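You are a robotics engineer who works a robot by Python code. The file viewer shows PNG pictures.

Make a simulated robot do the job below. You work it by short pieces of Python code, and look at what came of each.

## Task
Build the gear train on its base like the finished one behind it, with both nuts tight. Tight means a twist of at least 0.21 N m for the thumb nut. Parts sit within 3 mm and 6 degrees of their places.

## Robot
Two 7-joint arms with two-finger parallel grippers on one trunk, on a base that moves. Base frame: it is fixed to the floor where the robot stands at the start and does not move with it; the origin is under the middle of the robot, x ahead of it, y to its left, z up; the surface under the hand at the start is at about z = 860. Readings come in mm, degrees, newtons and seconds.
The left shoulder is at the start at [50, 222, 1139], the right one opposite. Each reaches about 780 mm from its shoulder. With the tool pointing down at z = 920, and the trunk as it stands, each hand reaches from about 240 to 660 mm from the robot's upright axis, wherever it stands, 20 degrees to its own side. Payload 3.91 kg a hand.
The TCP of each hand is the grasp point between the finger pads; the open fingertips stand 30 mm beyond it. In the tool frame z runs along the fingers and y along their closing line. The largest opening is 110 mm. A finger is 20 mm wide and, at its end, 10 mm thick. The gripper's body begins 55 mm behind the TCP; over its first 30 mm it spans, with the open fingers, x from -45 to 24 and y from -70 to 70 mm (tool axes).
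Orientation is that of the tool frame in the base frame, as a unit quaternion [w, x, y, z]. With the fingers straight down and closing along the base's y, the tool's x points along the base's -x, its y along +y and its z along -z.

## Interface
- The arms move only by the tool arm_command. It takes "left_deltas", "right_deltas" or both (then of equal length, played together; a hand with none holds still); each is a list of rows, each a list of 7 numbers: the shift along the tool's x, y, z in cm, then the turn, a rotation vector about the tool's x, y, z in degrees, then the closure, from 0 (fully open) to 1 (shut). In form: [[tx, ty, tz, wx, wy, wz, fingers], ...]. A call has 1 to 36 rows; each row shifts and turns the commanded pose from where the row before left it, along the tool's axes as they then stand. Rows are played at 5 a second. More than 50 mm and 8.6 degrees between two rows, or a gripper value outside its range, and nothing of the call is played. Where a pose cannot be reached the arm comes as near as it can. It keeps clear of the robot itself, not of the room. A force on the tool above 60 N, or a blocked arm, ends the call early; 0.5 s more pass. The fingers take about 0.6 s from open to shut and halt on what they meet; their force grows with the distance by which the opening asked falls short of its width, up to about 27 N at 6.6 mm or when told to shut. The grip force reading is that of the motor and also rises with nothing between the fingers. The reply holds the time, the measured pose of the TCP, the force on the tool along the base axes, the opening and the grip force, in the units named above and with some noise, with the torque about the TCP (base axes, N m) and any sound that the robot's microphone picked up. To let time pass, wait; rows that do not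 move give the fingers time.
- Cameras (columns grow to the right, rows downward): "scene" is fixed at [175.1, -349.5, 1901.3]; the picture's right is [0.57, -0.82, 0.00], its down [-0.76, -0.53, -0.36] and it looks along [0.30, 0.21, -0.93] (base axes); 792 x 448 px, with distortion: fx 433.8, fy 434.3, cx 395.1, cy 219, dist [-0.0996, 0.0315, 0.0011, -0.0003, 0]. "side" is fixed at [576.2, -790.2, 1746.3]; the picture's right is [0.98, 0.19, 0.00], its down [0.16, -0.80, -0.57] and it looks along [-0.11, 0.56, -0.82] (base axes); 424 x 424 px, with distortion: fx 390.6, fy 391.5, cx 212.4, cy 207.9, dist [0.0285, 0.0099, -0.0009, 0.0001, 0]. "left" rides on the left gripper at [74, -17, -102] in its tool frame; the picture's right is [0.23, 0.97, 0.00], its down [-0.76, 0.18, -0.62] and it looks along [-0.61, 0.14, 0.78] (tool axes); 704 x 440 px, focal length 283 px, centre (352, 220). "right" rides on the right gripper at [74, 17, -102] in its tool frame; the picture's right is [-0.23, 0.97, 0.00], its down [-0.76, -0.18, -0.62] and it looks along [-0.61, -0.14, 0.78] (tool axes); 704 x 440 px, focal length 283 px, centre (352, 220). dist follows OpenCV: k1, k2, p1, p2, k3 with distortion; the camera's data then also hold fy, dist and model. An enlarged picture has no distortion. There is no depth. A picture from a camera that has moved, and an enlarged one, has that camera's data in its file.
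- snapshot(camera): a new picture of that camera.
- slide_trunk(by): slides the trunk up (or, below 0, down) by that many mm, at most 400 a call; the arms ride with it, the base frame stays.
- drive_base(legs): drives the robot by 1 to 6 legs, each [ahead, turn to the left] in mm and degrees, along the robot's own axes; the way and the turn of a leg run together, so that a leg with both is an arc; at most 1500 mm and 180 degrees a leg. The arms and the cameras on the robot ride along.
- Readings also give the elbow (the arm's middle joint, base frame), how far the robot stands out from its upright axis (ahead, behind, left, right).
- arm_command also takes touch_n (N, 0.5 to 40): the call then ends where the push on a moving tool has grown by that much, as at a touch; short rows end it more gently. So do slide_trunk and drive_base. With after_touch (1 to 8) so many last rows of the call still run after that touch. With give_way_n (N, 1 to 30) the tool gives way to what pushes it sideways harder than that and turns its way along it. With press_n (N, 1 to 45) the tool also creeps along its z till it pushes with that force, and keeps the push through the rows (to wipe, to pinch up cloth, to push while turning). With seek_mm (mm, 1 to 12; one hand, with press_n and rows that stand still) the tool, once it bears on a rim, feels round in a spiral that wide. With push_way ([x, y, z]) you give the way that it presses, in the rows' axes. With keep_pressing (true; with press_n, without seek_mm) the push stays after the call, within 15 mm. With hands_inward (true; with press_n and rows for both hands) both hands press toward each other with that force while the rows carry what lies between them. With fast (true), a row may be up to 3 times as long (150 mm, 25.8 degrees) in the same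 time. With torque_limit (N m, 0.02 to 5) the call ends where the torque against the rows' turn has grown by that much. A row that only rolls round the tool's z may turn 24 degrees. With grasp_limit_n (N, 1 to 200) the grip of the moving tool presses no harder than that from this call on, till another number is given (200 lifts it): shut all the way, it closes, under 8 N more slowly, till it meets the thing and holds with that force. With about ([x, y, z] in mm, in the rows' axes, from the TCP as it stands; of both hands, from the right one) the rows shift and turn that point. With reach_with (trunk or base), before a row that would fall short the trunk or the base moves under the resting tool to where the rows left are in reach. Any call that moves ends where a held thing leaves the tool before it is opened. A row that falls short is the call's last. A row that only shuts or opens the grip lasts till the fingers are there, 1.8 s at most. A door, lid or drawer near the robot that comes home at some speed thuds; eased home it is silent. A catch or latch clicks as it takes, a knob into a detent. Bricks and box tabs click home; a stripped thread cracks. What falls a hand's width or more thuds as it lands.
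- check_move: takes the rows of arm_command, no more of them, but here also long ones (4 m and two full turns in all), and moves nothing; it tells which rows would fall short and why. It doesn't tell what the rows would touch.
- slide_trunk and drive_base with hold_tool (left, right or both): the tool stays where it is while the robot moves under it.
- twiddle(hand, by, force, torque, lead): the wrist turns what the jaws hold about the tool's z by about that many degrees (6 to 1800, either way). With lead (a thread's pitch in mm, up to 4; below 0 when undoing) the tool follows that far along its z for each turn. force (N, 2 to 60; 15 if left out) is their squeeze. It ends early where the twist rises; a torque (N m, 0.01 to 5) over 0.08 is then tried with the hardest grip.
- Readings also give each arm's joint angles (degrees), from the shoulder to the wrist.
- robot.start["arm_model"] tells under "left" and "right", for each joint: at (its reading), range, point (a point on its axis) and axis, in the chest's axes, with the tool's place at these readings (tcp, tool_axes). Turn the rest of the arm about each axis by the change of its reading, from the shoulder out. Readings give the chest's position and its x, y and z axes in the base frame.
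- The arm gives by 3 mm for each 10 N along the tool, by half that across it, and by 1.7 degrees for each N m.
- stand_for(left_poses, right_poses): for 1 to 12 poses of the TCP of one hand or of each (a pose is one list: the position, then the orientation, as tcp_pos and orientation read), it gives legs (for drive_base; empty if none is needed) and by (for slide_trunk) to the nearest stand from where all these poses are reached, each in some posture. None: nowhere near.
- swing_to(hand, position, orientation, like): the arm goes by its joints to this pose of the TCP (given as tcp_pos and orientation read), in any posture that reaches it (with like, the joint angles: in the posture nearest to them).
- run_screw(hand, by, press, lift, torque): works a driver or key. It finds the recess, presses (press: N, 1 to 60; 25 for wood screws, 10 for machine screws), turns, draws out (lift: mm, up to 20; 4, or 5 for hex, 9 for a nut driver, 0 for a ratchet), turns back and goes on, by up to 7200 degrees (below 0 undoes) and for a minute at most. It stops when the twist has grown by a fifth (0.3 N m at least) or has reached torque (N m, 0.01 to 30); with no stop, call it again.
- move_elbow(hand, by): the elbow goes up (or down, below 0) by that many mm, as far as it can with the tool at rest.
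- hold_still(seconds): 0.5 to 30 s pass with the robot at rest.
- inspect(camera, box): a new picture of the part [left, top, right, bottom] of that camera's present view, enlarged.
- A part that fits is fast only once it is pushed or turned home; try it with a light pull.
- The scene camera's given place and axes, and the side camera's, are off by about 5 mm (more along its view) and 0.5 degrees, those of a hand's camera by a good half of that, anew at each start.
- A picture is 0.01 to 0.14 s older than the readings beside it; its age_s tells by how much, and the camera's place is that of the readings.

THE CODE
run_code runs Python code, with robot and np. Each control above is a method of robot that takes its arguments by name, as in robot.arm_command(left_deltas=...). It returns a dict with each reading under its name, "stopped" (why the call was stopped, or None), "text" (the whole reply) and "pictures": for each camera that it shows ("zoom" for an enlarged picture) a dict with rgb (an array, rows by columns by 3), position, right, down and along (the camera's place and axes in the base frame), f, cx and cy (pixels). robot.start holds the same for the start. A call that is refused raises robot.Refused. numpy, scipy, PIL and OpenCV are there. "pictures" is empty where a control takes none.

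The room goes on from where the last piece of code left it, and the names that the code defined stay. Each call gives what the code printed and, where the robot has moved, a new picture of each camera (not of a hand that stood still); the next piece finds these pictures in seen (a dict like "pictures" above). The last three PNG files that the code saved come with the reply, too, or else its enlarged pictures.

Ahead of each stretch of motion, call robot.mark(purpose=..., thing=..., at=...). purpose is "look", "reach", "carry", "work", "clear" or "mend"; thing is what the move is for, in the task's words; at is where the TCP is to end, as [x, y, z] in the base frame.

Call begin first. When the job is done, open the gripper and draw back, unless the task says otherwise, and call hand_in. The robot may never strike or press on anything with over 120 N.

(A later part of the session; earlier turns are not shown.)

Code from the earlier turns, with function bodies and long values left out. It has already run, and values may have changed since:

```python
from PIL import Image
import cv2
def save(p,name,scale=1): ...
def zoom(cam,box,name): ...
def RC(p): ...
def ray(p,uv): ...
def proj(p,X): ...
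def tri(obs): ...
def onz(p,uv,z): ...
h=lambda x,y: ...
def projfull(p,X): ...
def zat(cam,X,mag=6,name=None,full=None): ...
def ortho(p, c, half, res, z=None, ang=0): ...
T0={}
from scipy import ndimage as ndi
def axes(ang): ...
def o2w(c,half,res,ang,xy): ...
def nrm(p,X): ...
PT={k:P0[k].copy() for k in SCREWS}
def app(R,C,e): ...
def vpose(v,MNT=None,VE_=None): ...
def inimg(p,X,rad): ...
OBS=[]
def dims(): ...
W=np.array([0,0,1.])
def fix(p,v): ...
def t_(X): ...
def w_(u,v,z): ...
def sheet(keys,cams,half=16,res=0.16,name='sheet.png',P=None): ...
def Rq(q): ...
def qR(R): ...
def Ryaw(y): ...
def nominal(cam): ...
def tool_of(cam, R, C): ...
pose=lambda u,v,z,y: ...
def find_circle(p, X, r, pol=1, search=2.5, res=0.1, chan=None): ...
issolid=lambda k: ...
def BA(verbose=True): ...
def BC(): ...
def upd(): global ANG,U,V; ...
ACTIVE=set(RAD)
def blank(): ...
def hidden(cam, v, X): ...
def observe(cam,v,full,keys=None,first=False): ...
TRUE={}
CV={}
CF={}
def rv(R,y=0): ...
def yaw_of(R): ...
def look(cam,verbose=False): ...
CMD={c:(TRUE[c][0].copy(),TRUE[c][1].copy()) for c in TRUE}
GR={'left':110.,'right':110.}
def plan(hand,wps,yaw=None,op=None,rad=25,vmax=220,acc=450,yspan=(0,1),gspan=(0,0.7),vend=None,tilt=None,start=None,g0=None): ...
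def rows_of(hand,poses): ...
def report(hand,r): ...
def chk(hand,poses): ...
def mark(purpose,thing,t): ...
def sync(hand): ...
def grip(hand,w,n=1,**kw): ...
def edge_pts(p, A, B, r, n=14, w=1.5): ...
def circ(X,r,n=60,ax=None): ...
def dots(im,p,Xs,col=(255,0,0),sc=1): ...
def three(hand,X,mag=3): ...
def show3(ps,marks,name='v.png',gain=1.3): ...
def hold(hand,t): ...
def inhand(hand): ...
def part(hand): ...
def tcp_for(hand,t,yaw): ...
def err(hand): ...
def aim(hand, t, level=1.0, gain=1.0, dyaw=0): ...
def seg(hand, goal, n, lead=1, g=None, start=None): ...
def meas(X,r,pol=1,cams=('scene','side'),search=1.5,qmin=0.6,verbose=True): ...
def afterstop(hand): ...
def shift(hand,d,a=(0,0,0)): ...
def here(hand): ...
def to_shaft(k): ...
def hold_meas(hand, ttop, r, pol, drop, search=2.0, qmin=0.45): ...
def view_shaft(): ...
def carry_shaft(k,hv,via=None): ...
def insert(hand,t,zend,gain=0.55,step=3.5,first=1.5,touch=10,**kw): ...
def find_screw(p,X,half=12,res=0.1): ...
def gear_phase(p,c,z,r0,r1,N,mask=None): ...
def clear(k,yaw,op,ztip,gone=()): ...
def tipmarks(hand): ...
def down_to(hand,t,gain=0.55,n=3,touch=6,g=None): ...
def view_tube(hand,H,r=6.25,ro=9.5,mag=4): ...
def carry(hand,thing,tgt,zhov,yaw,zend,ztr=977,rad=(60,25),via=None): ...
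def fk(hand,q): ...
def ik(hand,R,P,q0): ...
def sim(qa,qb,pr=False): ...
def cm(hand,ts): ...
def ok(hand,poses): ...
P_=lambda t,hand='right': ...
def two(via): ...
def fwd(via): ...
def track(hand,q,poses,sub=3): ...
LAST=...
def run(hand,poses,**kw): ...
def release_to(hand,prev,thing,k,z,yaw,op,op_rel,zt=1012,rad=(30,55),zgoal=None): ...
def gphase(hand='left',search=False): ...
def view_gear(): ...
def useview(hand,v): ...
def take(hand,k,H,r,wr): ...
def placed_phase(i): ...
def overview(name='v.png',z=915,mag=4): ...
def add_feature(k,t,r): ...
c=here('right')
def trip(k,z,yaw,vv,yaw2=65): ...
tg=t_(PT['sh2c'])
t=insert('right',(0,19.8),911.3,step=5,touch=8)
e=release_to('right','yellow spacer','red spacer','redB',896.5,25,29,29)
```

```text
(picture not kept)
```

```python
take('right','redB',10,6.25,(16,20))
add_feature('sh2d',(0,19.8,945.4),4.5)
tg=t_(PT['sh3c']);carry('right','red spacer',tg,949.5,70,922);t=view_tube('right',10);print(tg)
```

```text
t=161.5 right read [ 102.04 -312.92  894.88] yaw 25.30 tilt [-0.11 -0.04] | cmd [ 101.32 -313.34  896.47] | F [ 0.93 -0.18  2.5 ] T [-0.05  0.    0.04] w 17.6 grip 27.3 stop None q [76.8, 63.6, -82.2, 95.3, 83.8, -86.5, 5.9]
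   > left_mean force: [-0.06, 0.02, 0.19]
   > right_mean force: [-0.29, -0.44, 2.4]
   > right joints allow a turn about the tool's z of: [160.0, -170.0]
right66 1  seen tcp [ 103.11 -313.18  895.82] yaw 24.97 tilt [0.01 0.04] | read [ 102.04 -312.93  894.89] VE [-0.79  0.32 -0.35 -0.01 -0.03 -0.01]
   top seen [ 101.7  -313.86  873.26] r 6.27 q 0.72
   in hand [ 1.48 -0.15 31.77]
   feature sh2d [  0.15  19.98 945.3 ]
t=164.7 right read [  0.06 -19.   980.09] yaw 70.41 tilt [0.08 0.08] | cmd [  0.43 -18.28 981.27] | F [ 1.06  0.3  -0.2 ] T [ 0.01 -0.02 -0.01] w 17.6 grip 26.8 stop None q [87.1, 26.6, -80.3, 116.2, 91.4, -98.5, 18.8]
   > right joints allow a turn about the tool's z of: [150.0, -190.0]
right67 2  seen tcp [  0.13 -19.13 981.56] yaw 70.16 tilt [0.22 0.07] | read [  0.05 -19.03 980.07] VE [ 0.05 -0.96 -0.77  0.08 -0.02  0.01]
   seen-cmd [-0.3  -0.83  0.31] [0.22 0.07 0.15] chest [170.4, -31.5, 1139.2]
   part at [ -0.29 -20.46 949.8 ] lean [ 0.04 -0.31]
[  0.07 -19.72 945.3 ]
at 165 s; pictures: scene, right, side, v.png
```

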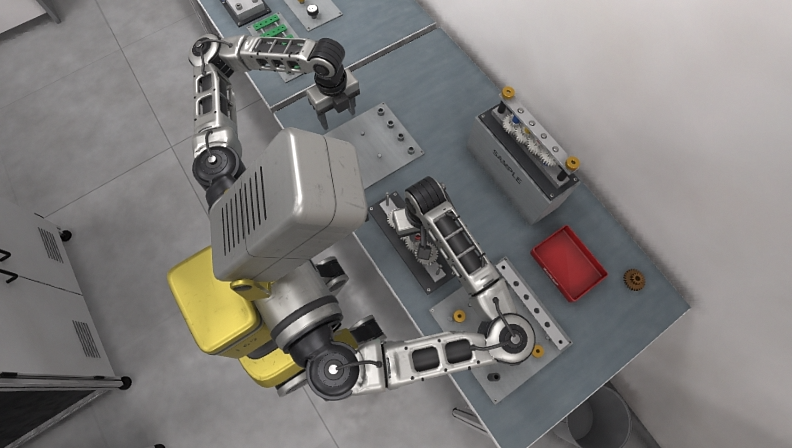

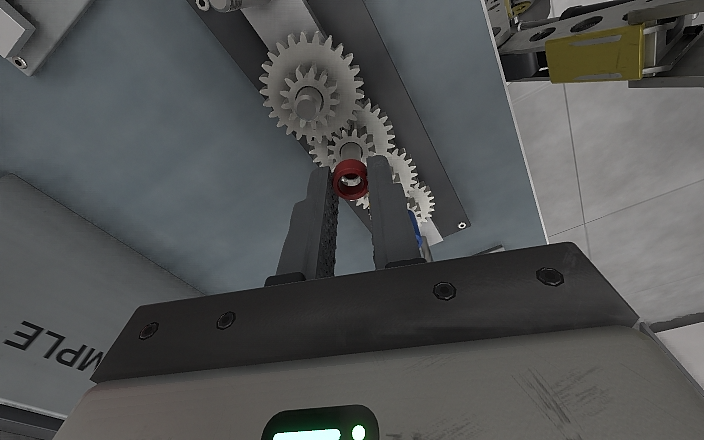

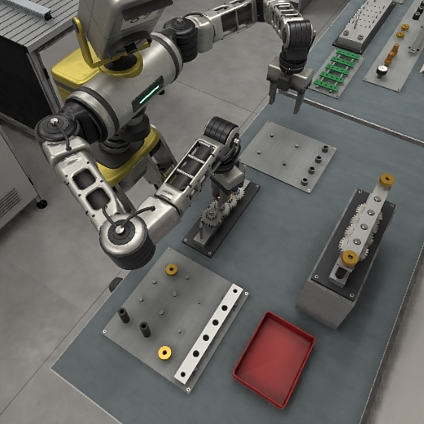

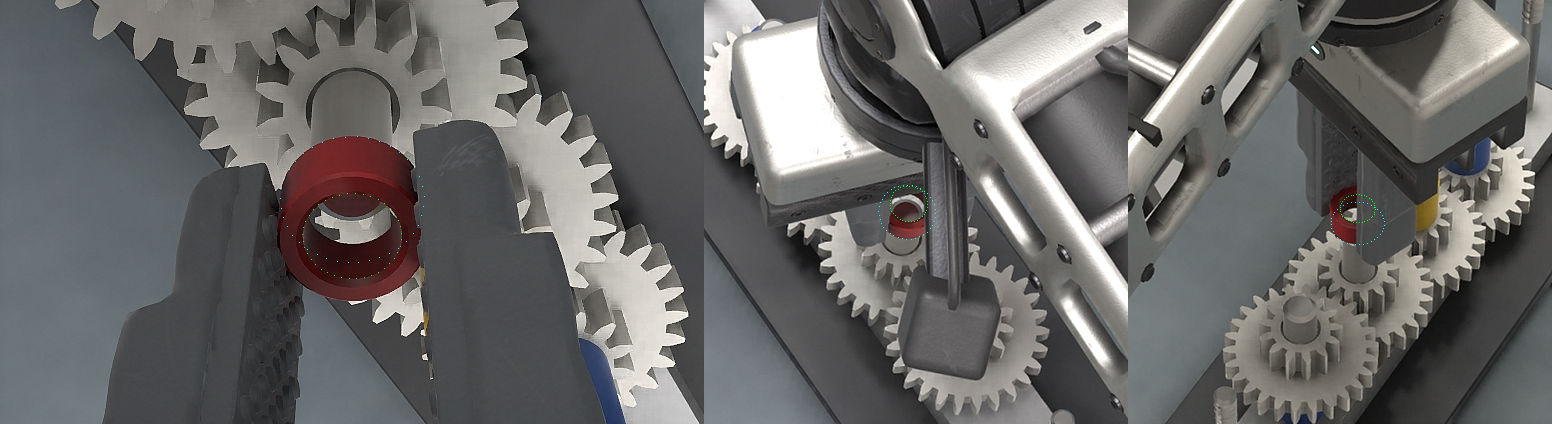

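```python
ACTIVE.discard('sh3c')
t=insert('right',(0,-19.75),921.2,step=5,touch=8)
assert t[2]<923.3 and not LAST['stopped']
e=release_to('right','red spacer','post','postB',918,65,29,29);blank()
```

```text
part at [ -0.29 -20.46 949.8 ] lean [ 0.04 -0.31]
t=166.5 right read [ -1.27 -17.5  953.47] yaw 70.42 tilt [0.08 0.08] | cmd [  0.58 -17.86 952.64] | F [-0.96  0.28  1.2 ] T [-0.02 -0.02  0.  ] w 17.6 grip 26.8 stop None q [84.1, 26.6, -82.8, 116.4, 87.3, -96.3, 18.6]
   > right joints allow a turn about the tool's z of: [150.0, -190.0]
right68 2  seen tcp [ -0.03 -17.35 953.89] yaw 70.14 tilt [ 0.17 -0.07] | read [ -1.27 -17.51 953.45] VE [-0.49 -0.34 -0.28  0.03  0.01 -0.03]
   seen-cmd [-0.62  0.52  1.26] [ 0.35 -0.05  0.13] chest [170.4, -31.5, 1139.2]
   part at [ -0.38 -18.72 922.14] lean [-0.1  -0.26]
t=167.0 right read [  0.64 -17.75 952.15] yaw 70.42 tilt [0.08 0.08] | cmd [  0.59 -17.87 952.63] | F [0.1  0.57 0.2 ] T [ 0.03  0.02 -0.02] w 28.6 grip 0.0 stop None q [84.1, 26.7, -82.8, 116.3, 87.3, -96.3, 18.4]
   > left_mean force: [0.33, -0.16, -0.24]
   > right_mean force: [0.24, -0.1, 0.09]
   > right joints allow a turn about the tool's z of: [150.0, -190.0]
t=170.7 right read [  25.85 -370.66  915.85] yaw 65.39 tilt [0.08 0.08] | cmd [  24.85 -371.63  918.  ] | F [-0.47  0.68 -0.7 ] T [-0.03 -0.02 -0.02] w 28.6 grip 0.0 stop None q [71.1, 81.7, -75.8, 108.2, 86.1, -86.6, -39.5]
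   > right joints allow a turn about the tool's z of: [210.0, -130.0]
right69 4  seen tcp [  27.45 -370.73  915.66] yaw 65.16 tilt [ 0.01 -0.02] | read [  25.88 -370.65  915.85] VE [-0.29  0.29  0.39 -0.03 -0.01 -0.05]
   seen-cmd [ 2.57  0.89 -2.34] [ 0.01 -0.02  0.15] chest [168.2, -33.6, 1139.7]
at 171 s; pictures: scene, right, side, blank.png
```

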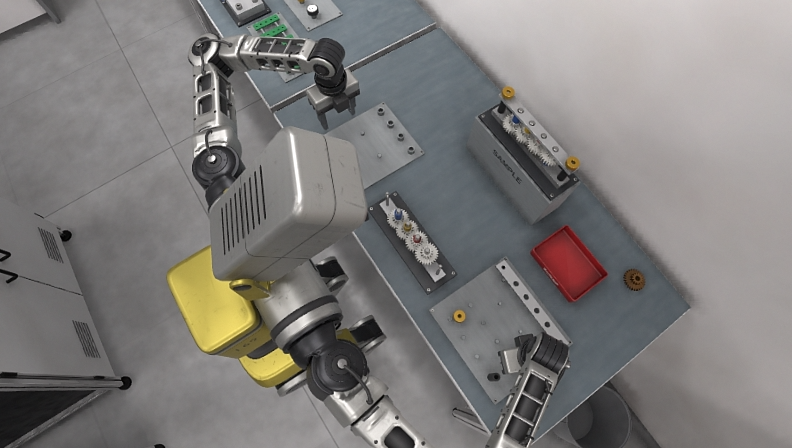

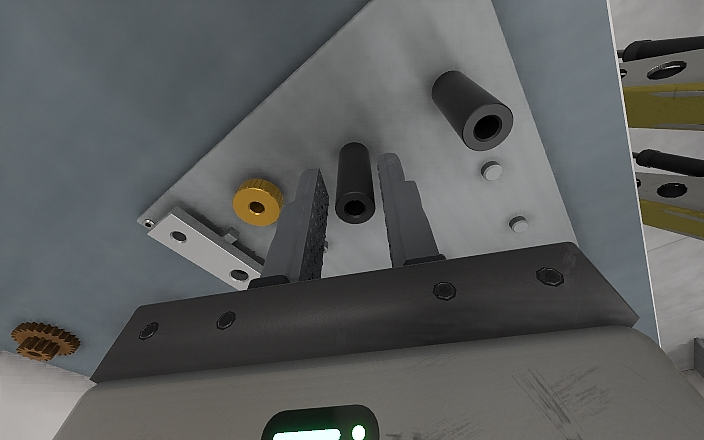

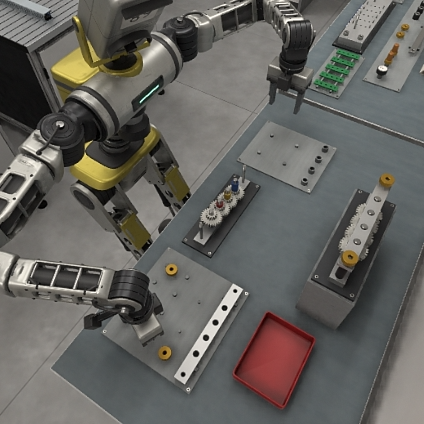

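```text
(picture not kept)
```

```python
def take(hand,k,H,r,wr,gain=0.65,both=False):
    s=t_(PT[k]);ACTIVE.discard(k);v0=CV[hand];R,P=CMD[hand];d=(PT[k]-TRUE[hand][1])@R;d[2]=0
    if not both:d[0]=0
    if np.linalg.norm(d)>0.9:
        P=P+gain*(R@d);rr=run(hand,[(R,P,GR[hand]-4),(R,P,0)]);v0=None
    else: rr=grip(hand,0)
    assert wr[0]<rr[hand+'_gripper_width']<wr[1];look(hand)
    if v0 and sum(o[0]==CV[hand] for o in OBS)<2: useview(hand,v0)
    hold_meas(hand,s,r,1,H-0.8)
take('right','postB',51,4.25,(15,19))
add_feature('sh3d',(0,-19.8,945.4),4.5)
tg=t_(PT['studL']);carry('right','post',tg,957.5,70,882,ztr=980,rad=(60,20));t=view_tube('right',51,4.25,9,mag=3);print(tg)
```

```text
t=171.3 right read [  25.87 -368.95  916.85] yaw 65.39 tilt [0.08 0.08] | cmd [  23.76 -371.1   918.  ] | F [-0.06  0.73 -0.5 ] T [ 0.   -0.01  0.02] w 17.4 grip 27.0 stop None q [71.1, 81.9, -75.7, 108.5, 86.1, -86.7, -39.3]
   > right joints allow a turn about the tool's z of: [210.0, -130.0]
right70 3  seen tcp [  26.51 -370.2   916.59] yaw 65.21 tilt [0.05 0.1 ] | read [  25.85 -368.94  916.85] VE [ 0.46 -0.49  0.68 -0.    0.03 -0.05]
   top seen [  26.12 -371.66  914.44] r 4.29 q 0.99
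   in hand [ 1.5  -0.26 52.36]
   feature sh3d [  0.08 -19.83 945.31]
t=175.3 right read [  -0.69  109.84 1007.85] yaw 70.42 tilt [0. 0.] | cmd [   0.29  109.43 1009.86] | F [ 0.18 -0.47 -0.6 ] T [ 0.   -0.01  0.03] w 17.4 grip 27.1 stop None q [95.3, 1.9, -83.7, 95.5, 95.9, -96.0, 23.3]
   > right joints allow a turn about the tool's z of: [150.0, -190.0]
right71 5  seen tcp [  -0.61  108.23 1008.89] yaw 70.27 tilt [-0.07 -0.09] | read [  -0.71  109.84 1007.86] VE [ 0.43  0.31 -0.95 -0.03  0.06 -0.  ]
   seen-cmd [-0.88 -1.2  -0.98] [-0.07 -0.09  0.27] chest [169.0, -32.5, 1137.8]
   part at [ -0.8  106.67 956.54] lean [-0.09  0.07]
[  0.02 107.93 953.26]
at 175 s; pictures: scene, right, side, v.png
```

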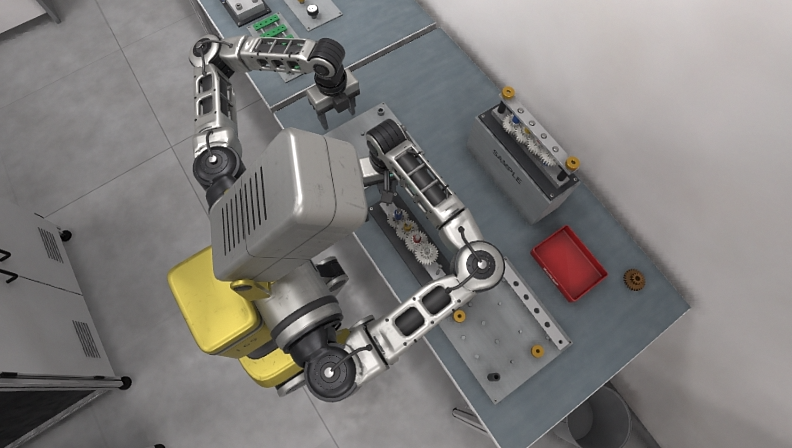

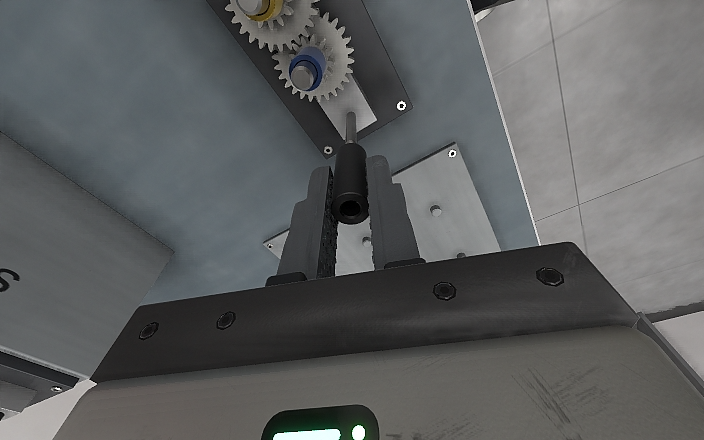

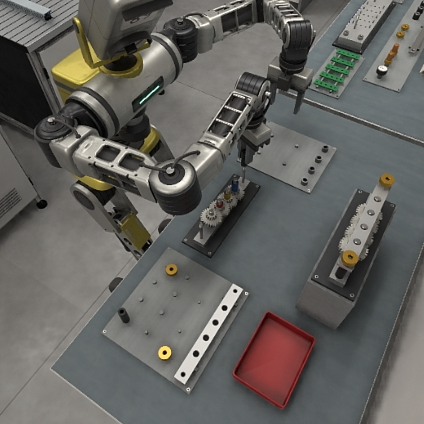

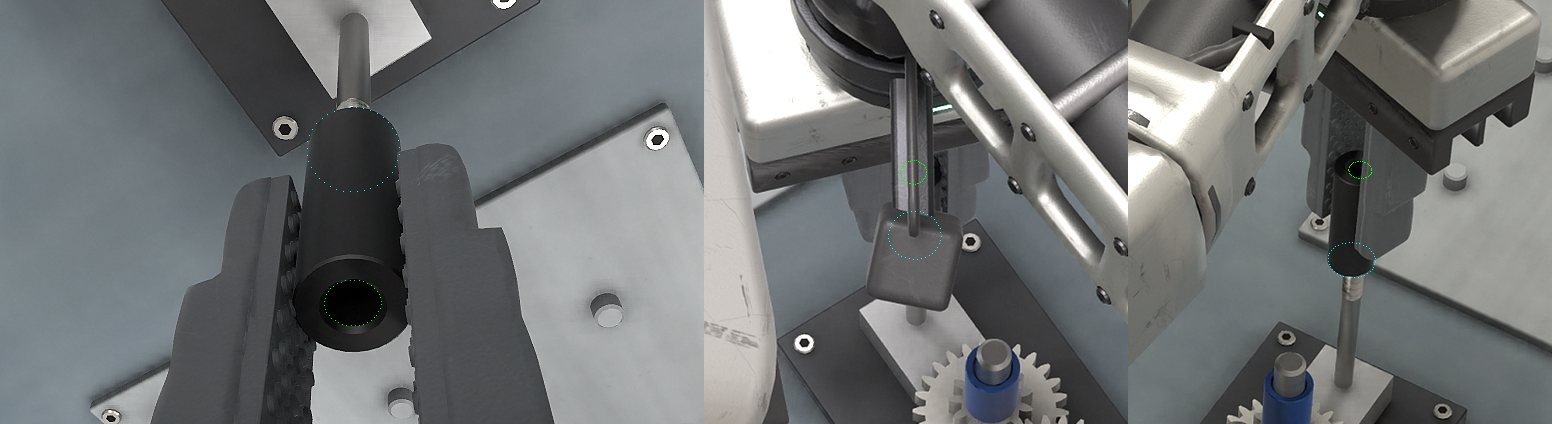

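```python
t=insert('right',(0,107.95),881.4,step=5,touch=9,gain=0.7,first=1.5);blank()
```

```text
part at [ -0.8  106.67 956.54] lean [-0.09  0.07]
t=178.9 right read [  0.43 110.81 935.36] yaw 70.37 tilt [-0.16 -0.  ] | cmd [  0.87 110.3  934.73] | F [ 0.45 -1.75  0.8 ] T [-0.09 -0.09  0.01] w 17.4 grip 26.9 stop None q [88.0, 1.7, -90.3, 96.1, 87.9, -90.1, 23.5]
   > right joints allow a turn about the tool's z of: [150.0, -190.0]
right72 2  seen tcp [  0.23 110.23 935.55] yaw 70.25 tilt [-0.19 -0.08] | read [  0.46 110.8  935.35] VE [-1.38 -0.13  0.33 -0.   -0.09  0.  ]
   seen-cmd [-0.68 -0.07  0.84] [-0.24 -0.13  0.26] chest [169.1, -32.7, 1137.8]
   part at [  0.04 108.54 883.22] lean [-0.08  0.2 ]
at 179 s; pictures: scene, right, side, blank.png
```

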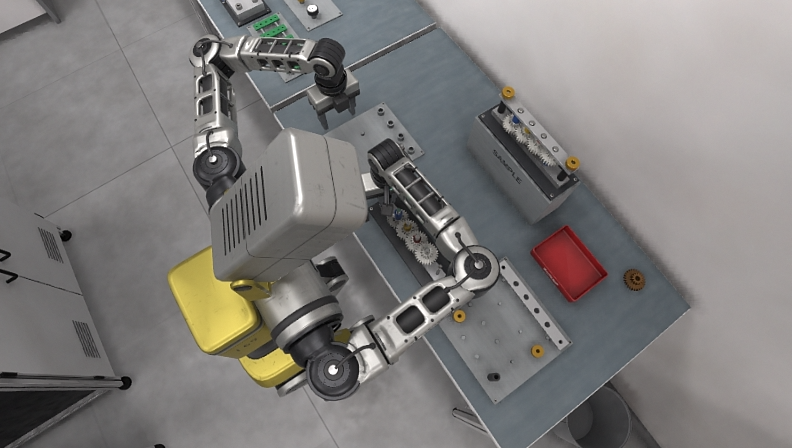

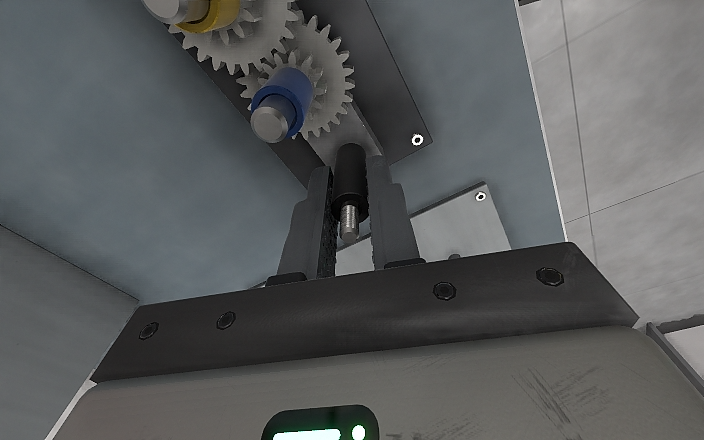

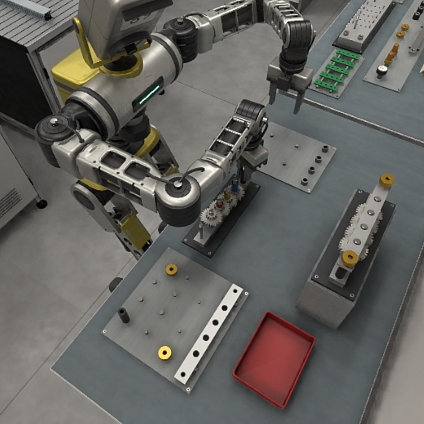

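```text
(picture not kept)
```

```python
c=here('right');ps=[P_((c[0],c[1],1020,70))]+trip('postA',918,70,-108,80)+[P_((0,108,1012,80))];assert ok('right',ps)
shift('right',(1.5,0.3,-1))
e=release_to('right','post','post','postA',918,70,29,29,zt=1020)
assert np.abs(e).max()<3
print('post L top',meas(w_(0,108,932.3),4.3,1,qmin=0.3))
assert ok('right',[P_((-35,-372,1030,70)),P_((0,-108,1030,80)),P_((0,108,1012,80))])
take('right','postA',51,4.25,(15,19))
shift('right',(-1.2,-0.3,0.7))
tg=t_(PT['studR']);carry('right','post',tg,957.5,80,882,ztr=975,rad=(60,14));t=view_tube('right',51,4.25,9,mag=3);print(tg)
```

```text
t=179.6 right read [  0.23 111.14 935.25] yaw 70.42 tilt [0.16 0.33] | cmd [  2.4  110.6  933.72] | F [-0.88 -0.22 -1.  ] T [0.03 0.02 0.01] w 29.2 grip 0.1 stop None q [87.8, 1.9, -90.1, 96.0, 88.1, -89.9, 23.2]
   > left_mean force: [0.37, -0.29, 0.01]
   > right_mean force: [0.29, -0.9, 0.2]
   > right joints allow a turn about the tool's z of: [150.0, -190.0]
t=184.0 right read [ -35.4  -372.35  916.05] yaw 70.26 tilt [0.16 0.16] | cmd [ -34.94 -371.74  918.  ] | F [-0.08  0.5  -0.1 ] T [0.06 0.   0.04] w 29.2 grip 0.1 stop None q [76.6, 93.5, -83.6, 120.4, 87.4, -83.7, -43.8]
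   > right joints allow a turn about the tool's z of: [210.0, -120.0]
right73 2  seen tcp [ -33.63 -373.09  916.9 ] yaw 70.24 tilt [0.16 0.16] | read [ -35.45 -372.35  916.05] VE [ 0.73 -0.39 -0.17  0.02  0.01  0.02]
   seen-cmd [ 1.35 -1.35 -1.1 ] [0.16 0.16 0.25] chest [169.2, -30.8, 1139.1]
   meas [ -0.97 108.28 932.32] [0.09 0.09]  scene r4.21 q0.42 [ -0.91 108.37] side r4.27 q0.46 [ -1.02 108.19]
post L top [ -0.97 108.28 932.32]
t=184.9 right read [ -34.9  -371.82  917.85] yaw 70.26 tilt [0.16 0.16] | cmd [ -36.01 -371.37  918.  ] | F [0.06 0.13 0.1 ] T [0. 0. 0.] w 17.4 grip 27.5 stop None q [76.7, 93.6, -83.5, 120.7, 87.5, -83.9, -43.6]
   > right joints allow a turn about the tool's z of: [210.0, -120.0]
right74 1  seen tcp [ -34.58 -372.65  917.97] yaw 70.30 tilt [0.16 0.13] | read [ -34.89 -371.82  917.85] VE [-0.27 -0.07 -0.24  0.   -0.03  0.01]
   top seen [ -34.31 -372.1   914.48] r 4.26 q 0.93
   in hand [-0.51 -0.08 53.69]
t=188.0 right read [   0.96 -108.19 1011.65] yaw 80.31 tilt [ 0.18 -0.15] | cmd [  -0.13 -108.44 1011.19] | F [-0.06  0.73 -0.9 ] T [-0.02 -0.02 -0.02] w 17.4 grip 27.3 stop None q [91.3, 44.7, -78.8, 123.0, 97.4, -99.4, -1.8]
   > right joints allow a turn about the tool's z of: [170.0, -170.0]
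right75 4  seen tcp [   1.2  -108.72 1011.46] yaw 80.15 tilt [ 0.22 -0.06] | read [   0.96 -108.2  1011.64] VE [ 0.36 -0.64  0.09  0.03  0.06  0.01]
   seen-cmd [ 1.34 -0.28  0.28] [ 0.22 -0.06  0.15] chest [169.4, -32.2, 1142.8]
   part at [   1.42 -108.02  957.77] lean [-0.04 -0.11]
[   0.04 -107.94  953.32]
at 188 s; pictures: scene, right, side, v.png
```

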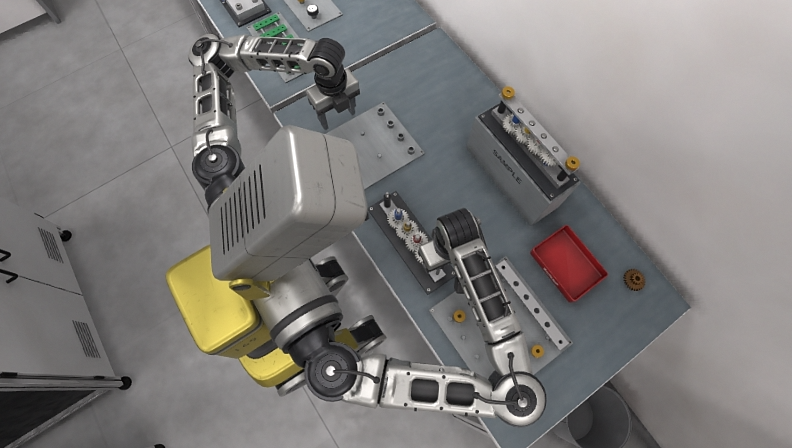

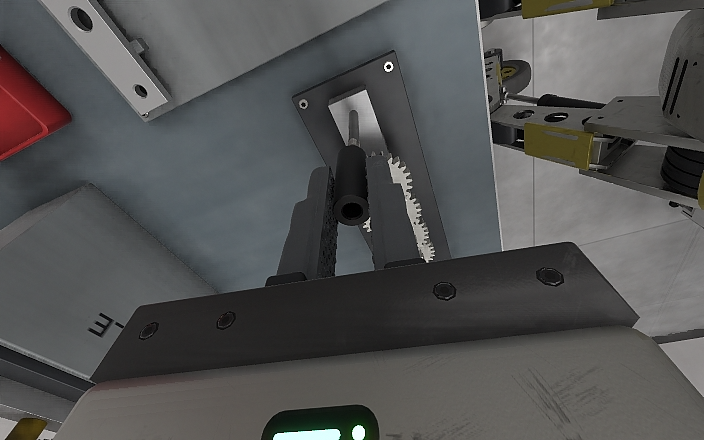

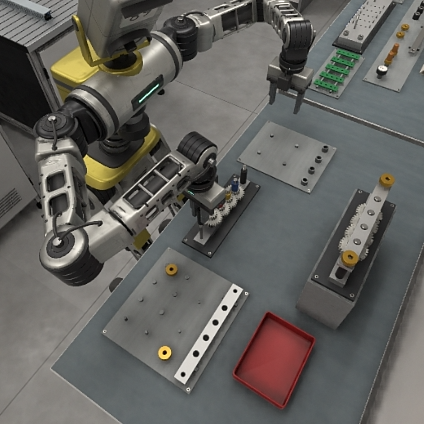

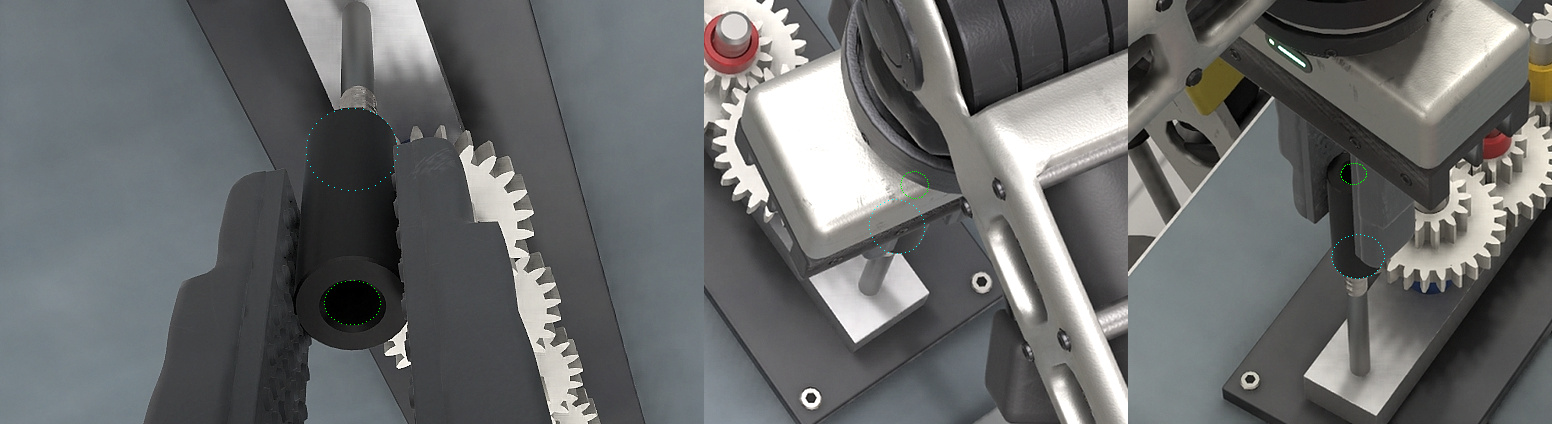

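```python
t=insert('right',(0,-107.95),881.0,step=5,touch=9,gain=0.7,first=2.0)
assert t[2]<884 and not LAST['stopped']
shift('right',(0.8,0,-0.3))
PT['barC']=(PT['barL']+PT['barR'])/2
e=release_to('right','post','top bar','barC',900.5,90,40,29,zt=1015,rad=(25,55))
print([t_(PT[k]) for k in('barL','barR')])
show3(three('right',PT['barC'],2.5),[(tipmarks('right'),(255,0,0))])
```

```text
part at [   1.42 -108.02  957.77] lean [-0.04 -0.11]
t=191.5 right read [  -1.3  -108.73  935.34] yaw 80.46 tilt [ 0.25 -0.06] | cmd [  -1.11 -108.35  934.41] | F [ 1.15 -0.21  2.5 ] T [-0.03 -0.04  0.01] w 17.4 grip 27.1 stop None q [82.1, 45.6, -84.7, 124.6, 85.2, -92.6, -2.2]
   > right joints allow a turn about the tool's z of: [170.0, -170.0]
right76 3  seen tcp [  -0.56 -108.53  935.77] yaw 80.19 tilt [0.16 0.02] | read [  -1.29 -108.76  935.3 ] VE [-0.31 -1.44 -0.87  0.02  0.   -0.09]
   seen-cmd [ 0.54 -0.15  1.38] [ 0.23 -0.    0.19] chest [169.3, -32.1, 1142.8]
   part at [  -0.44 -107.89  882.1 ] lean [ 0.04 -0.06]
t=192.3 right read [  -2.13 -109.08  933.4 ] yaw 80.47 tilt [ 0.25 -0.06] | cmd [  -0.29 -108.38  934.08] | F [ 0.29 -0.21  0.1 ] T [-0.01 -0.    0.01] w 29.1 grip 0.0 stop None q [81.9, 45.8, -84.9, 124.7, 85.0, -92.5, -2.2]
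   > left_mean force: [0.03, -0.08, 0.07]
   > right_mean force: [0.07, -0.28, 0.61]
   > right joints allow a turn about the tool's z of: [170.0, -170.0]
t=195.7 right read [ 144.69 -293.14  900.1 ] yaw 90.20 tilt [ 0.25 -0.04] | cmd [ 144.84 -293.76  900.5 ] | F [ 0.01 -0.32  0.1 ] T [0.01 0.03 0.01] w 38.5 grip 0.0 stop None q [79.3, 54.7, -83.5, 84.8, 84.2, -87.1, -60.8]
   > right joints allow a turn about the tool's z of: [230.0, -110.0]
right77 3  seen tcp [ 145.91 -293.74  899.06] yaw 90.05 tilt [ 0.27 -0.14] | read [ 144.73 -293.14  900.09] VE [-0.87 -0.28 -0.97  0.01 -0.02 -0.01]
   seen-cmd [ 1.04  0.02 -1.42] [ 0.27 -0.14  0.05] chest [168.6, -31.6, 1138.4]
[array([ 144.84, -185.86,  879.12]), array([ 144.81, -401.62,  879.12])]
at 196 s; pictures: scene, right, side, v.png
```

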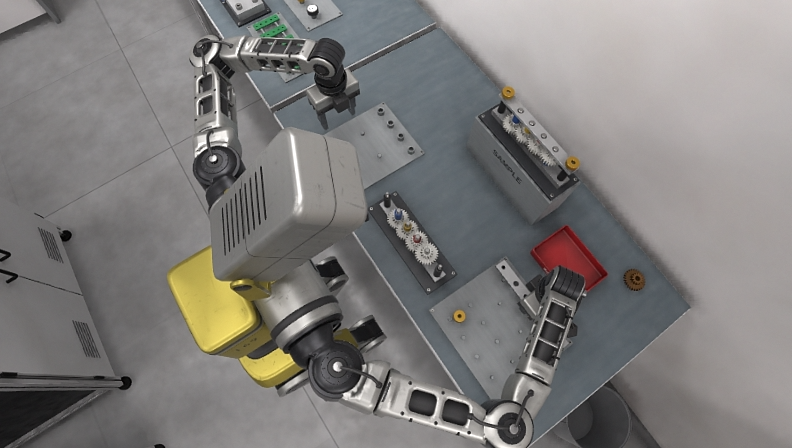

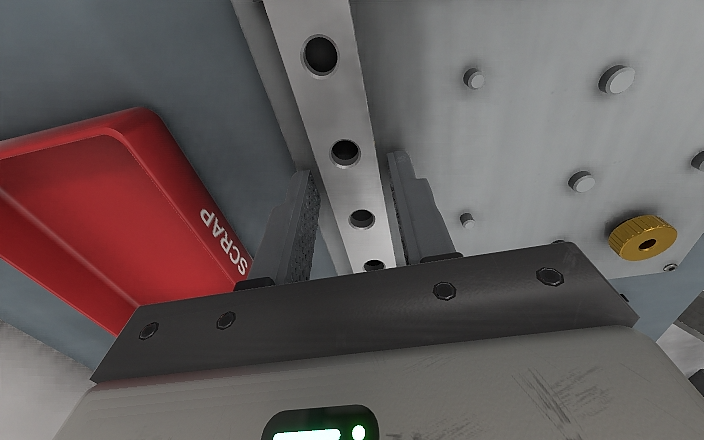

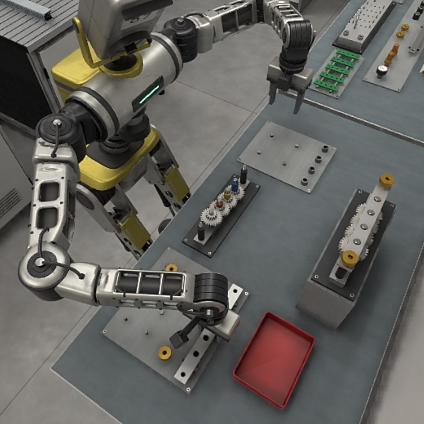

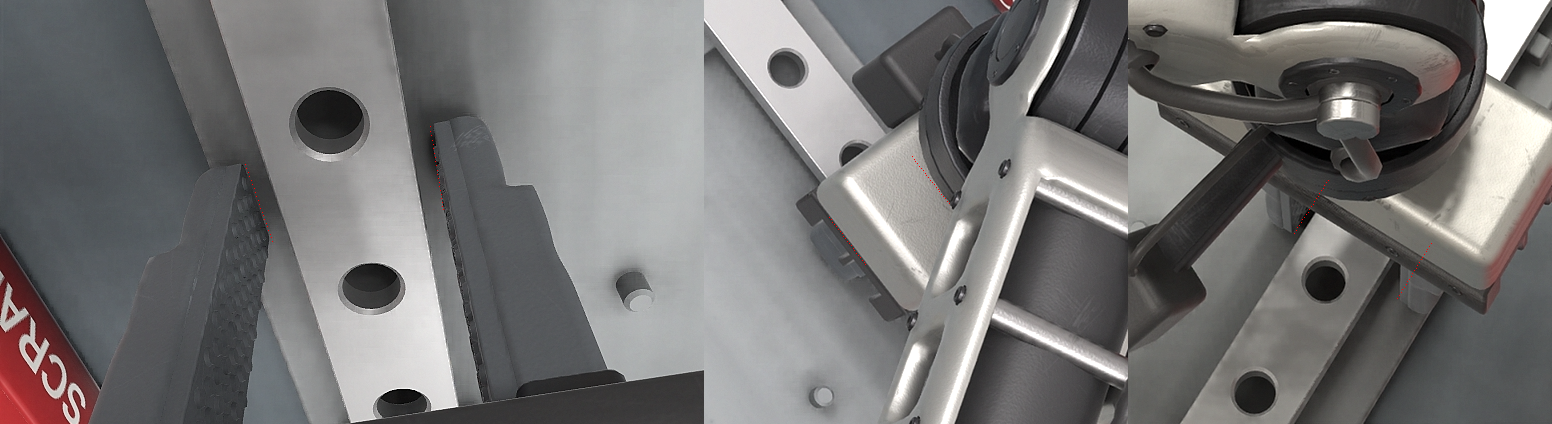

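```python
print('post R',meas(w_(0,-108,932.3),4.3,1,qmin=0.3))
for k in('barL','barR','bar1','bar2','bar3','bar4'):ACTIVE.discard(k)
v0=CV['right'];r=grip('right',0);assert 25<r['right_gripper_width']<29
def bar_holes(c,z):
    out={}
    for dv in(19.8,-19.8,-59.4):
        X=w_(c[0],c[1]+dv,z);p=fix(zat('right',X,4,full=CF['right']),CV['right']);Xc,rf,q=find_circle(p,X,6.3,1,search=2.5)
        if q>0.5:out[dv]=t_(Xc);print('   hole',dv,t_(Xc),round(rf,2),round(q,2))
    return out
hs=bar_holes((145.8,-293.8),879.1)
cu=np.polyfit(list(hs),[x[0] for x in hs.values()],1);cv_=np.mean([x[1]-dv for dv,x in hs.items()]);print('centre',cu[1],cv_,'yaw',-np.degrees(cu[0]))
hold('right',(cu[1],cv_,872));print(inhand('right'))
shift('right',(-0.6,0,0.3))
carry('right','top bar',(0,0),959,90,933,ztr=982,rad=(45,20));t=part('right')
def view_bar():
    t=part('right');bar_holes(t,t[2]+7.1);ims=[]
    for vv in(108,-108):
        meas(w_(t[0],t[1]+vv,t[2]+7.1),4.3,1,search=3,qmin=0.4);row=[]
        for c in('scene','side'):
            p=fix(zat(c,w_(0,vv*0.9,t[2]),8),c);im=p['rgb'].copy();dots(im,p,circ(w_(0,vv,t[2]+7.1),4.3,24));row.append(im[:,184:608][11:435] if c=='scene' else im)
        ims+=row
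    Image.fromarray(np.hstack(ims)).save('v.png');return t
t=view_bar()
```

```text
meas [  -0.81 -108.72  933.42] [0.06 0.06]  scene r4.18 q0.42 [  -0.58 -108.6 ] side r4.44 q0.43 [  -1.21 -108.09]
post R [  -0.81 -108.72  933.42]
t=196.3 right read [ 144.88 -292.98  900.19] yaw 90.20 tilt [ 0.25 -0.04] | cmd [ 144.88 -293.76  900.48] | F [-0.23 -0.52 -0.9 ] T [ 0.   -0.01  0.  ] w 27.3 grip 26.9 stop None q [79.3, 54.7, -83.5, 84.8, 84.1, -87.0, -60.7]
   > left_mean force: [0.33, 0.18, -0.2]
   > right_mean force: [0.44, 0.2, 0.11]
   > right joints allow a turn about the tool's z of: [230.0, -110.0]
   hole 19.8 [ 145.96 -274.17  879.1 ] 6.34 1.0
   hole -19.8 [ 145.98 -313.67  879.1 ] 6.33 0.94
   hole -59.4 [ 145.98 -353.19  879.1 ] 6.33 0.94
centre 145.97089653319424 -293.877506908668 yaw 0.014400337964787695
(array([ 0.26,  0.01, 27.06]), array([-0., -0., -1.]))
t=199.7 right read [ -1.91  -0.5  985.79] yaw 90.20 tilt [0.32 0.06] | cmd [  0.01   0.26 986.06] | F [ 0.18  0.93 -1.5 ] T [ 0.02 -0.02  0.01] w 27.3 grip 27.0 stop None q [89.8, 23.1, -82.1, 114.3, 93.0, -97.0, 0.6]
   > right joints allow a turn about the tool's z of: [170.0, -170.0]
right78 1  seen tcp [ -1.65  -0.65 986.24] yaw 90.04 tilt [ 0.15 -0.01] | read [ -1.92  -0.51 985.78] VE [ 0.71 -0.45 -0.18  0.02  0.02  0.02]
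   seen-cmd [-1.65 -0.9   0.19] [ 0.15 -0.01  0.04] chest [168.6, -31.6, 1138.1]
   part at [ -1.66  -0.84 959.18] lean [0.13 0.12]
   part at [ -1.66  -0.84 959.18] lean [0.13 0.12]
   hole 19.8 [ -1.67  18.83 966.28] 6.38 0.78
   hole -59.4 [ -1.63 -60.1  966.28] 6.34 0.82
   meas --  scene r4.47 q0.72 [ -2.02 106.94]
   meas [  -1.6  -108.79  966.27] [0.07 0.07]  scene r4.28 q0.74 [  -1.57 -108.74] side r4.39 q0.94 [  -1.63 -108.86]
at 200 s; pictures: scene, right, side, v.png
```

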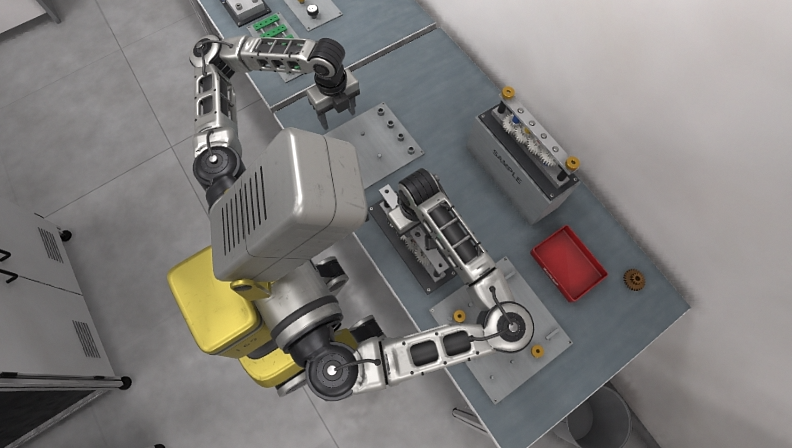

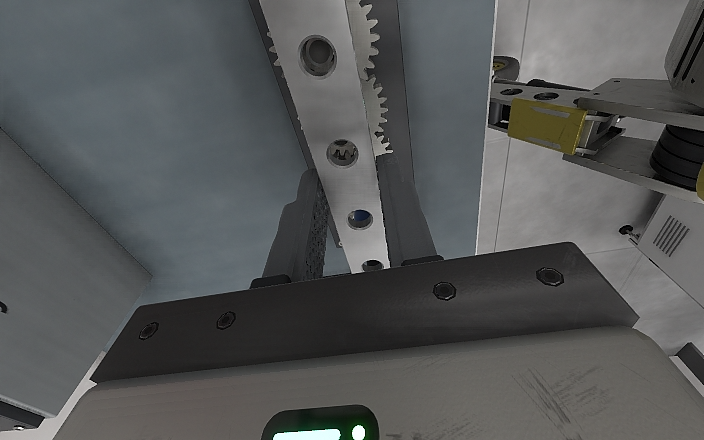

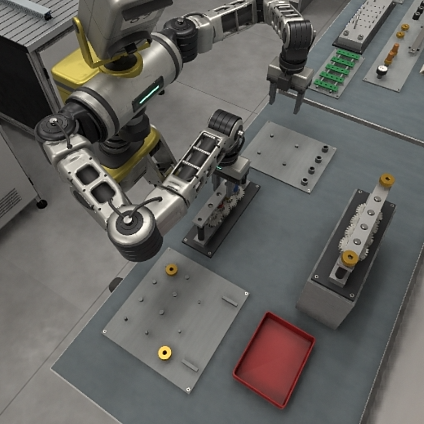

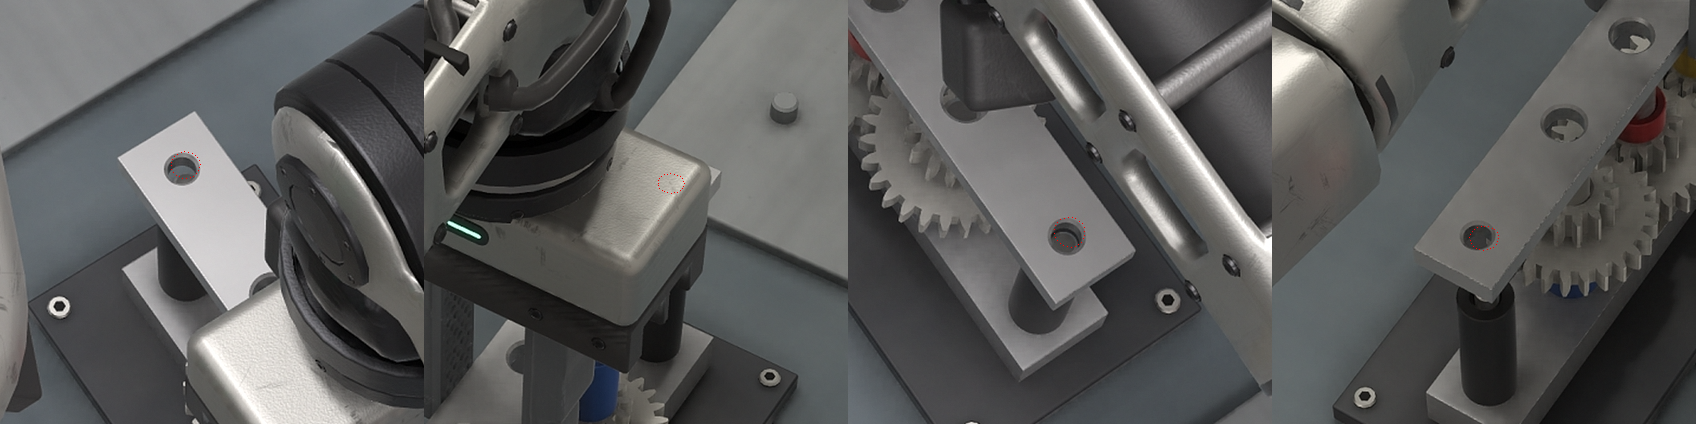

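```python
for k in list(ACTIVE):
    if k.startswith('sh'):ACTIVE.discard(k)
t=insert('right',(0.1,0),931.5,step=3,touch=12,gain=0.7,first=2.5,dyaw=-0.05);t=view_bar()
```

```text
part at [ -1.66  -0.84 959.18] lean [0.13 0.12]
t=201.9 right read [ -0.18   0.25 959.88] yaw 90.20 tilt [ 0.25 -0.04] | cmd [  1.21   0.81 958.37] | F [0.37 0.14 2.8 ] T [0.04 0.03 0.05] w 27.3 grip 27.0 stop None q [87.0, 23.2, -84.4, 114.2, 89.2, -94.9, 0.1]
   > right joints allow a turn about the tool's z of: [170.0, -170.0]
right79 1  seen tcp [  0.49   0.86 960.52] yaw 90.01 tilt [ 0.09 -0.07] | read [ -0.17   0.24 959.87] VE [-0.16 -0.66  0.1   0.05 -0.01  0.  ]
   seen-cmd [-0.73  0.06  2.17] [0.02 0.01 0.06] chest [168.5, -31.5, 1138.2]
   part at [  0.49   0.64 933.47] lean [0.07 0.18]
   part at [  0.49   0.64 933.47] lean [0.07 0.18]
   meas --  scene r4.21 q0.42 [  1.77 107.89]
   meas --  scene r4.07 q0.67 [   2.8  -106.13]
at 202 s; pictures: scene, right, side, v.png
```

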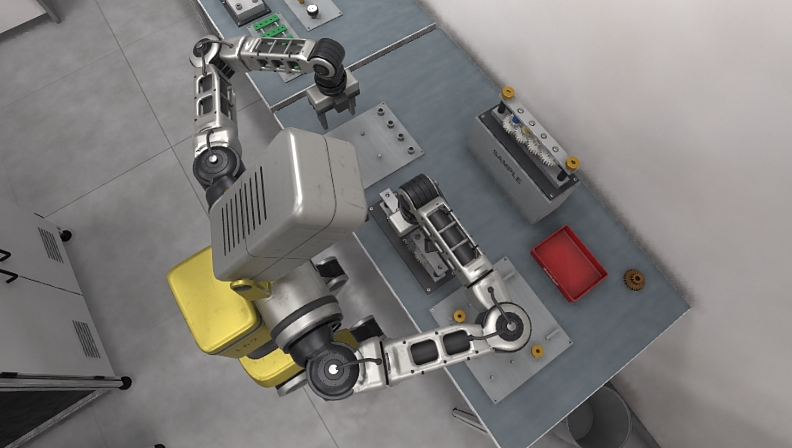

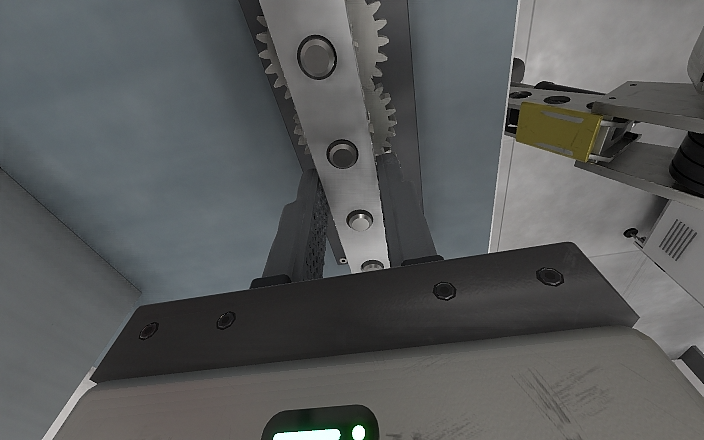

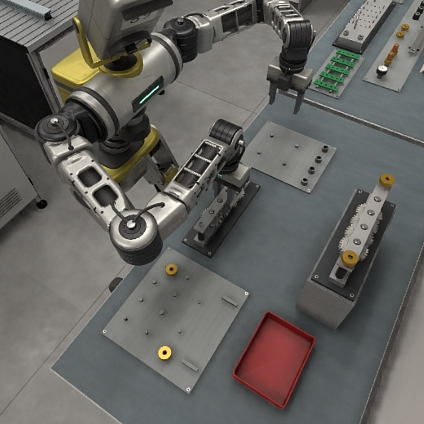

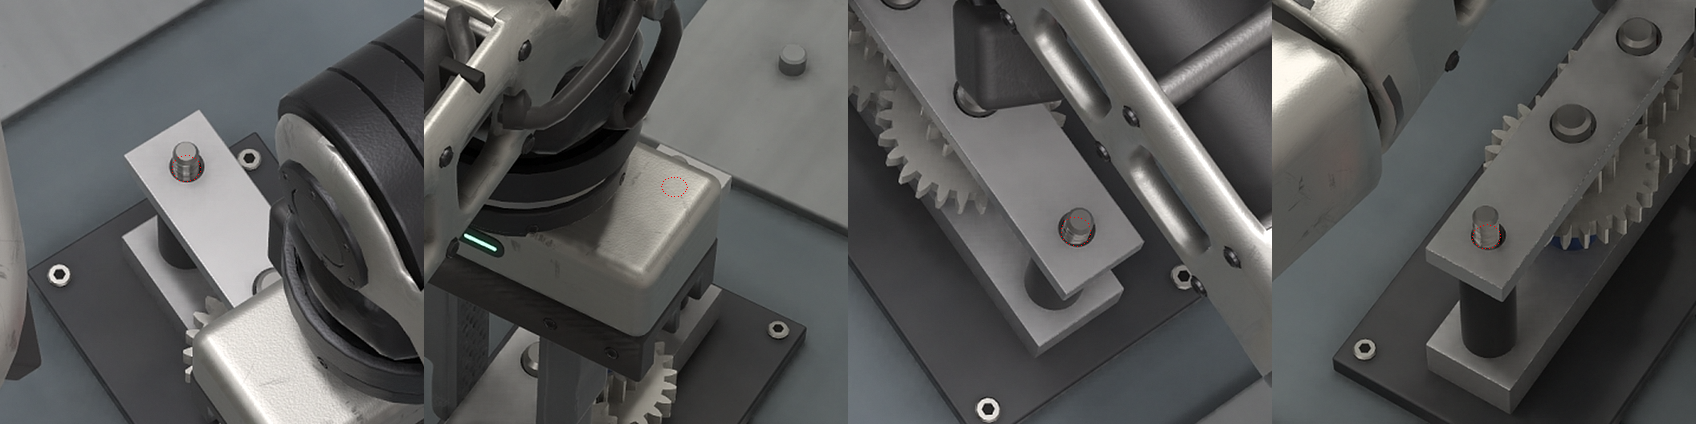

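```python
ims=[]
for cam,k,v in[('right','nutB','right0'),('right','nutA','right0')]:
    p=fix(T0[cam,k],v);im=p['rgb'].copy();s=t_(PT[k])
    for z,col in[(880,(255,0,0)),(870,(0,255,0)),(864,(0,255,255))]:dots(im,p,circ(w_(s[0],s[1],z),14,50),col)
    ims.append(im)
p=fix(T0['right','studR'],'right0');d=p['position']-PT['studR'];d[2]=0;d/=np.linalg.norm(d);n=np.cross(W,d)
zz=np.arange(935,954,0.04);aa=np.radians(np.linspace(-70,70,200))
G=w_(0,-108,0)+zz[::-1,None,None]*W+4*(np.cos(aa)[:,None]*d+np.sin(aa)[:,None]*n);uv=(proj(p,G)-.5).astype(np.float32)
un=cv2.remap(p['rgb'],uv[...,0],uv[...,1],cv2.INTER_CUBIC)
pr=un[:,80:120].mean((1,2));pr=pr-ndi.gaussian_filter1d(pr,20);m=(zz[::-1]>941)&(zz[::-1]<951)
print([(round(P,2),round(abs((pr*np.exp(2j*np.pi*zz[::-1]/P))[m].mean()),2)) for P in np.arange(0.8,2.1,0.05)])
p2=fix(zat('side',w_(330,-108,1098),12),'side')
Image.fromarray(np.hstack([ims[0][:424],ims[1][:424,150:550],un[:424],p2['rgb']])).save('v.png')
```

```text
[(np.float64(0.8), np.float64(0.33)), (np.float64(0.85), np.float64(0.46)), (np.float64(0.9), np.float64(0.21)), (np.float64(0.95), np.float64(0.53)), (np.float64(1.0), np.float64(0.31)), (np.float64(1.05), np.float64(0.41)), (np.float64(1.1), np.float64(0.57)), (np.float64(1.15), np.float64(0.31)), (np.float64(1.2), np.float64(0.8)), (np.float64(1.25), np.float64(1.2)), (np.float64(1.3), np.float64(1.26)), (np.float64(1.35), np.float64(1.18)), (np.float64(1.4), np.float64(1.1)), (np.float64(1.45), np.float64(0.99)), (np.float64(1.5), np.float64(0.78)), (np.float64(1.55), np.float64(0.5)), (np.float64(1.6), np.float64(0.28)), (np.float64(1.65), np.float64(0.37)), (np.float64(1.7), np.float64(0.54)), (np.float64(1.75), np.float64(0.65)), (np.float64(1.8), np.float64(0.68)), (np.float64(1.85), np.float64(0.64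)), (np.float64(1.9), np.float64(0.56)), (np.float64(1.95), np.float64(0.46)), (np.float64(2.0), np.float64(0.37)), (np.float64(2.05), np.float64(0.3))]
at 202 s; pictures: v.png
```

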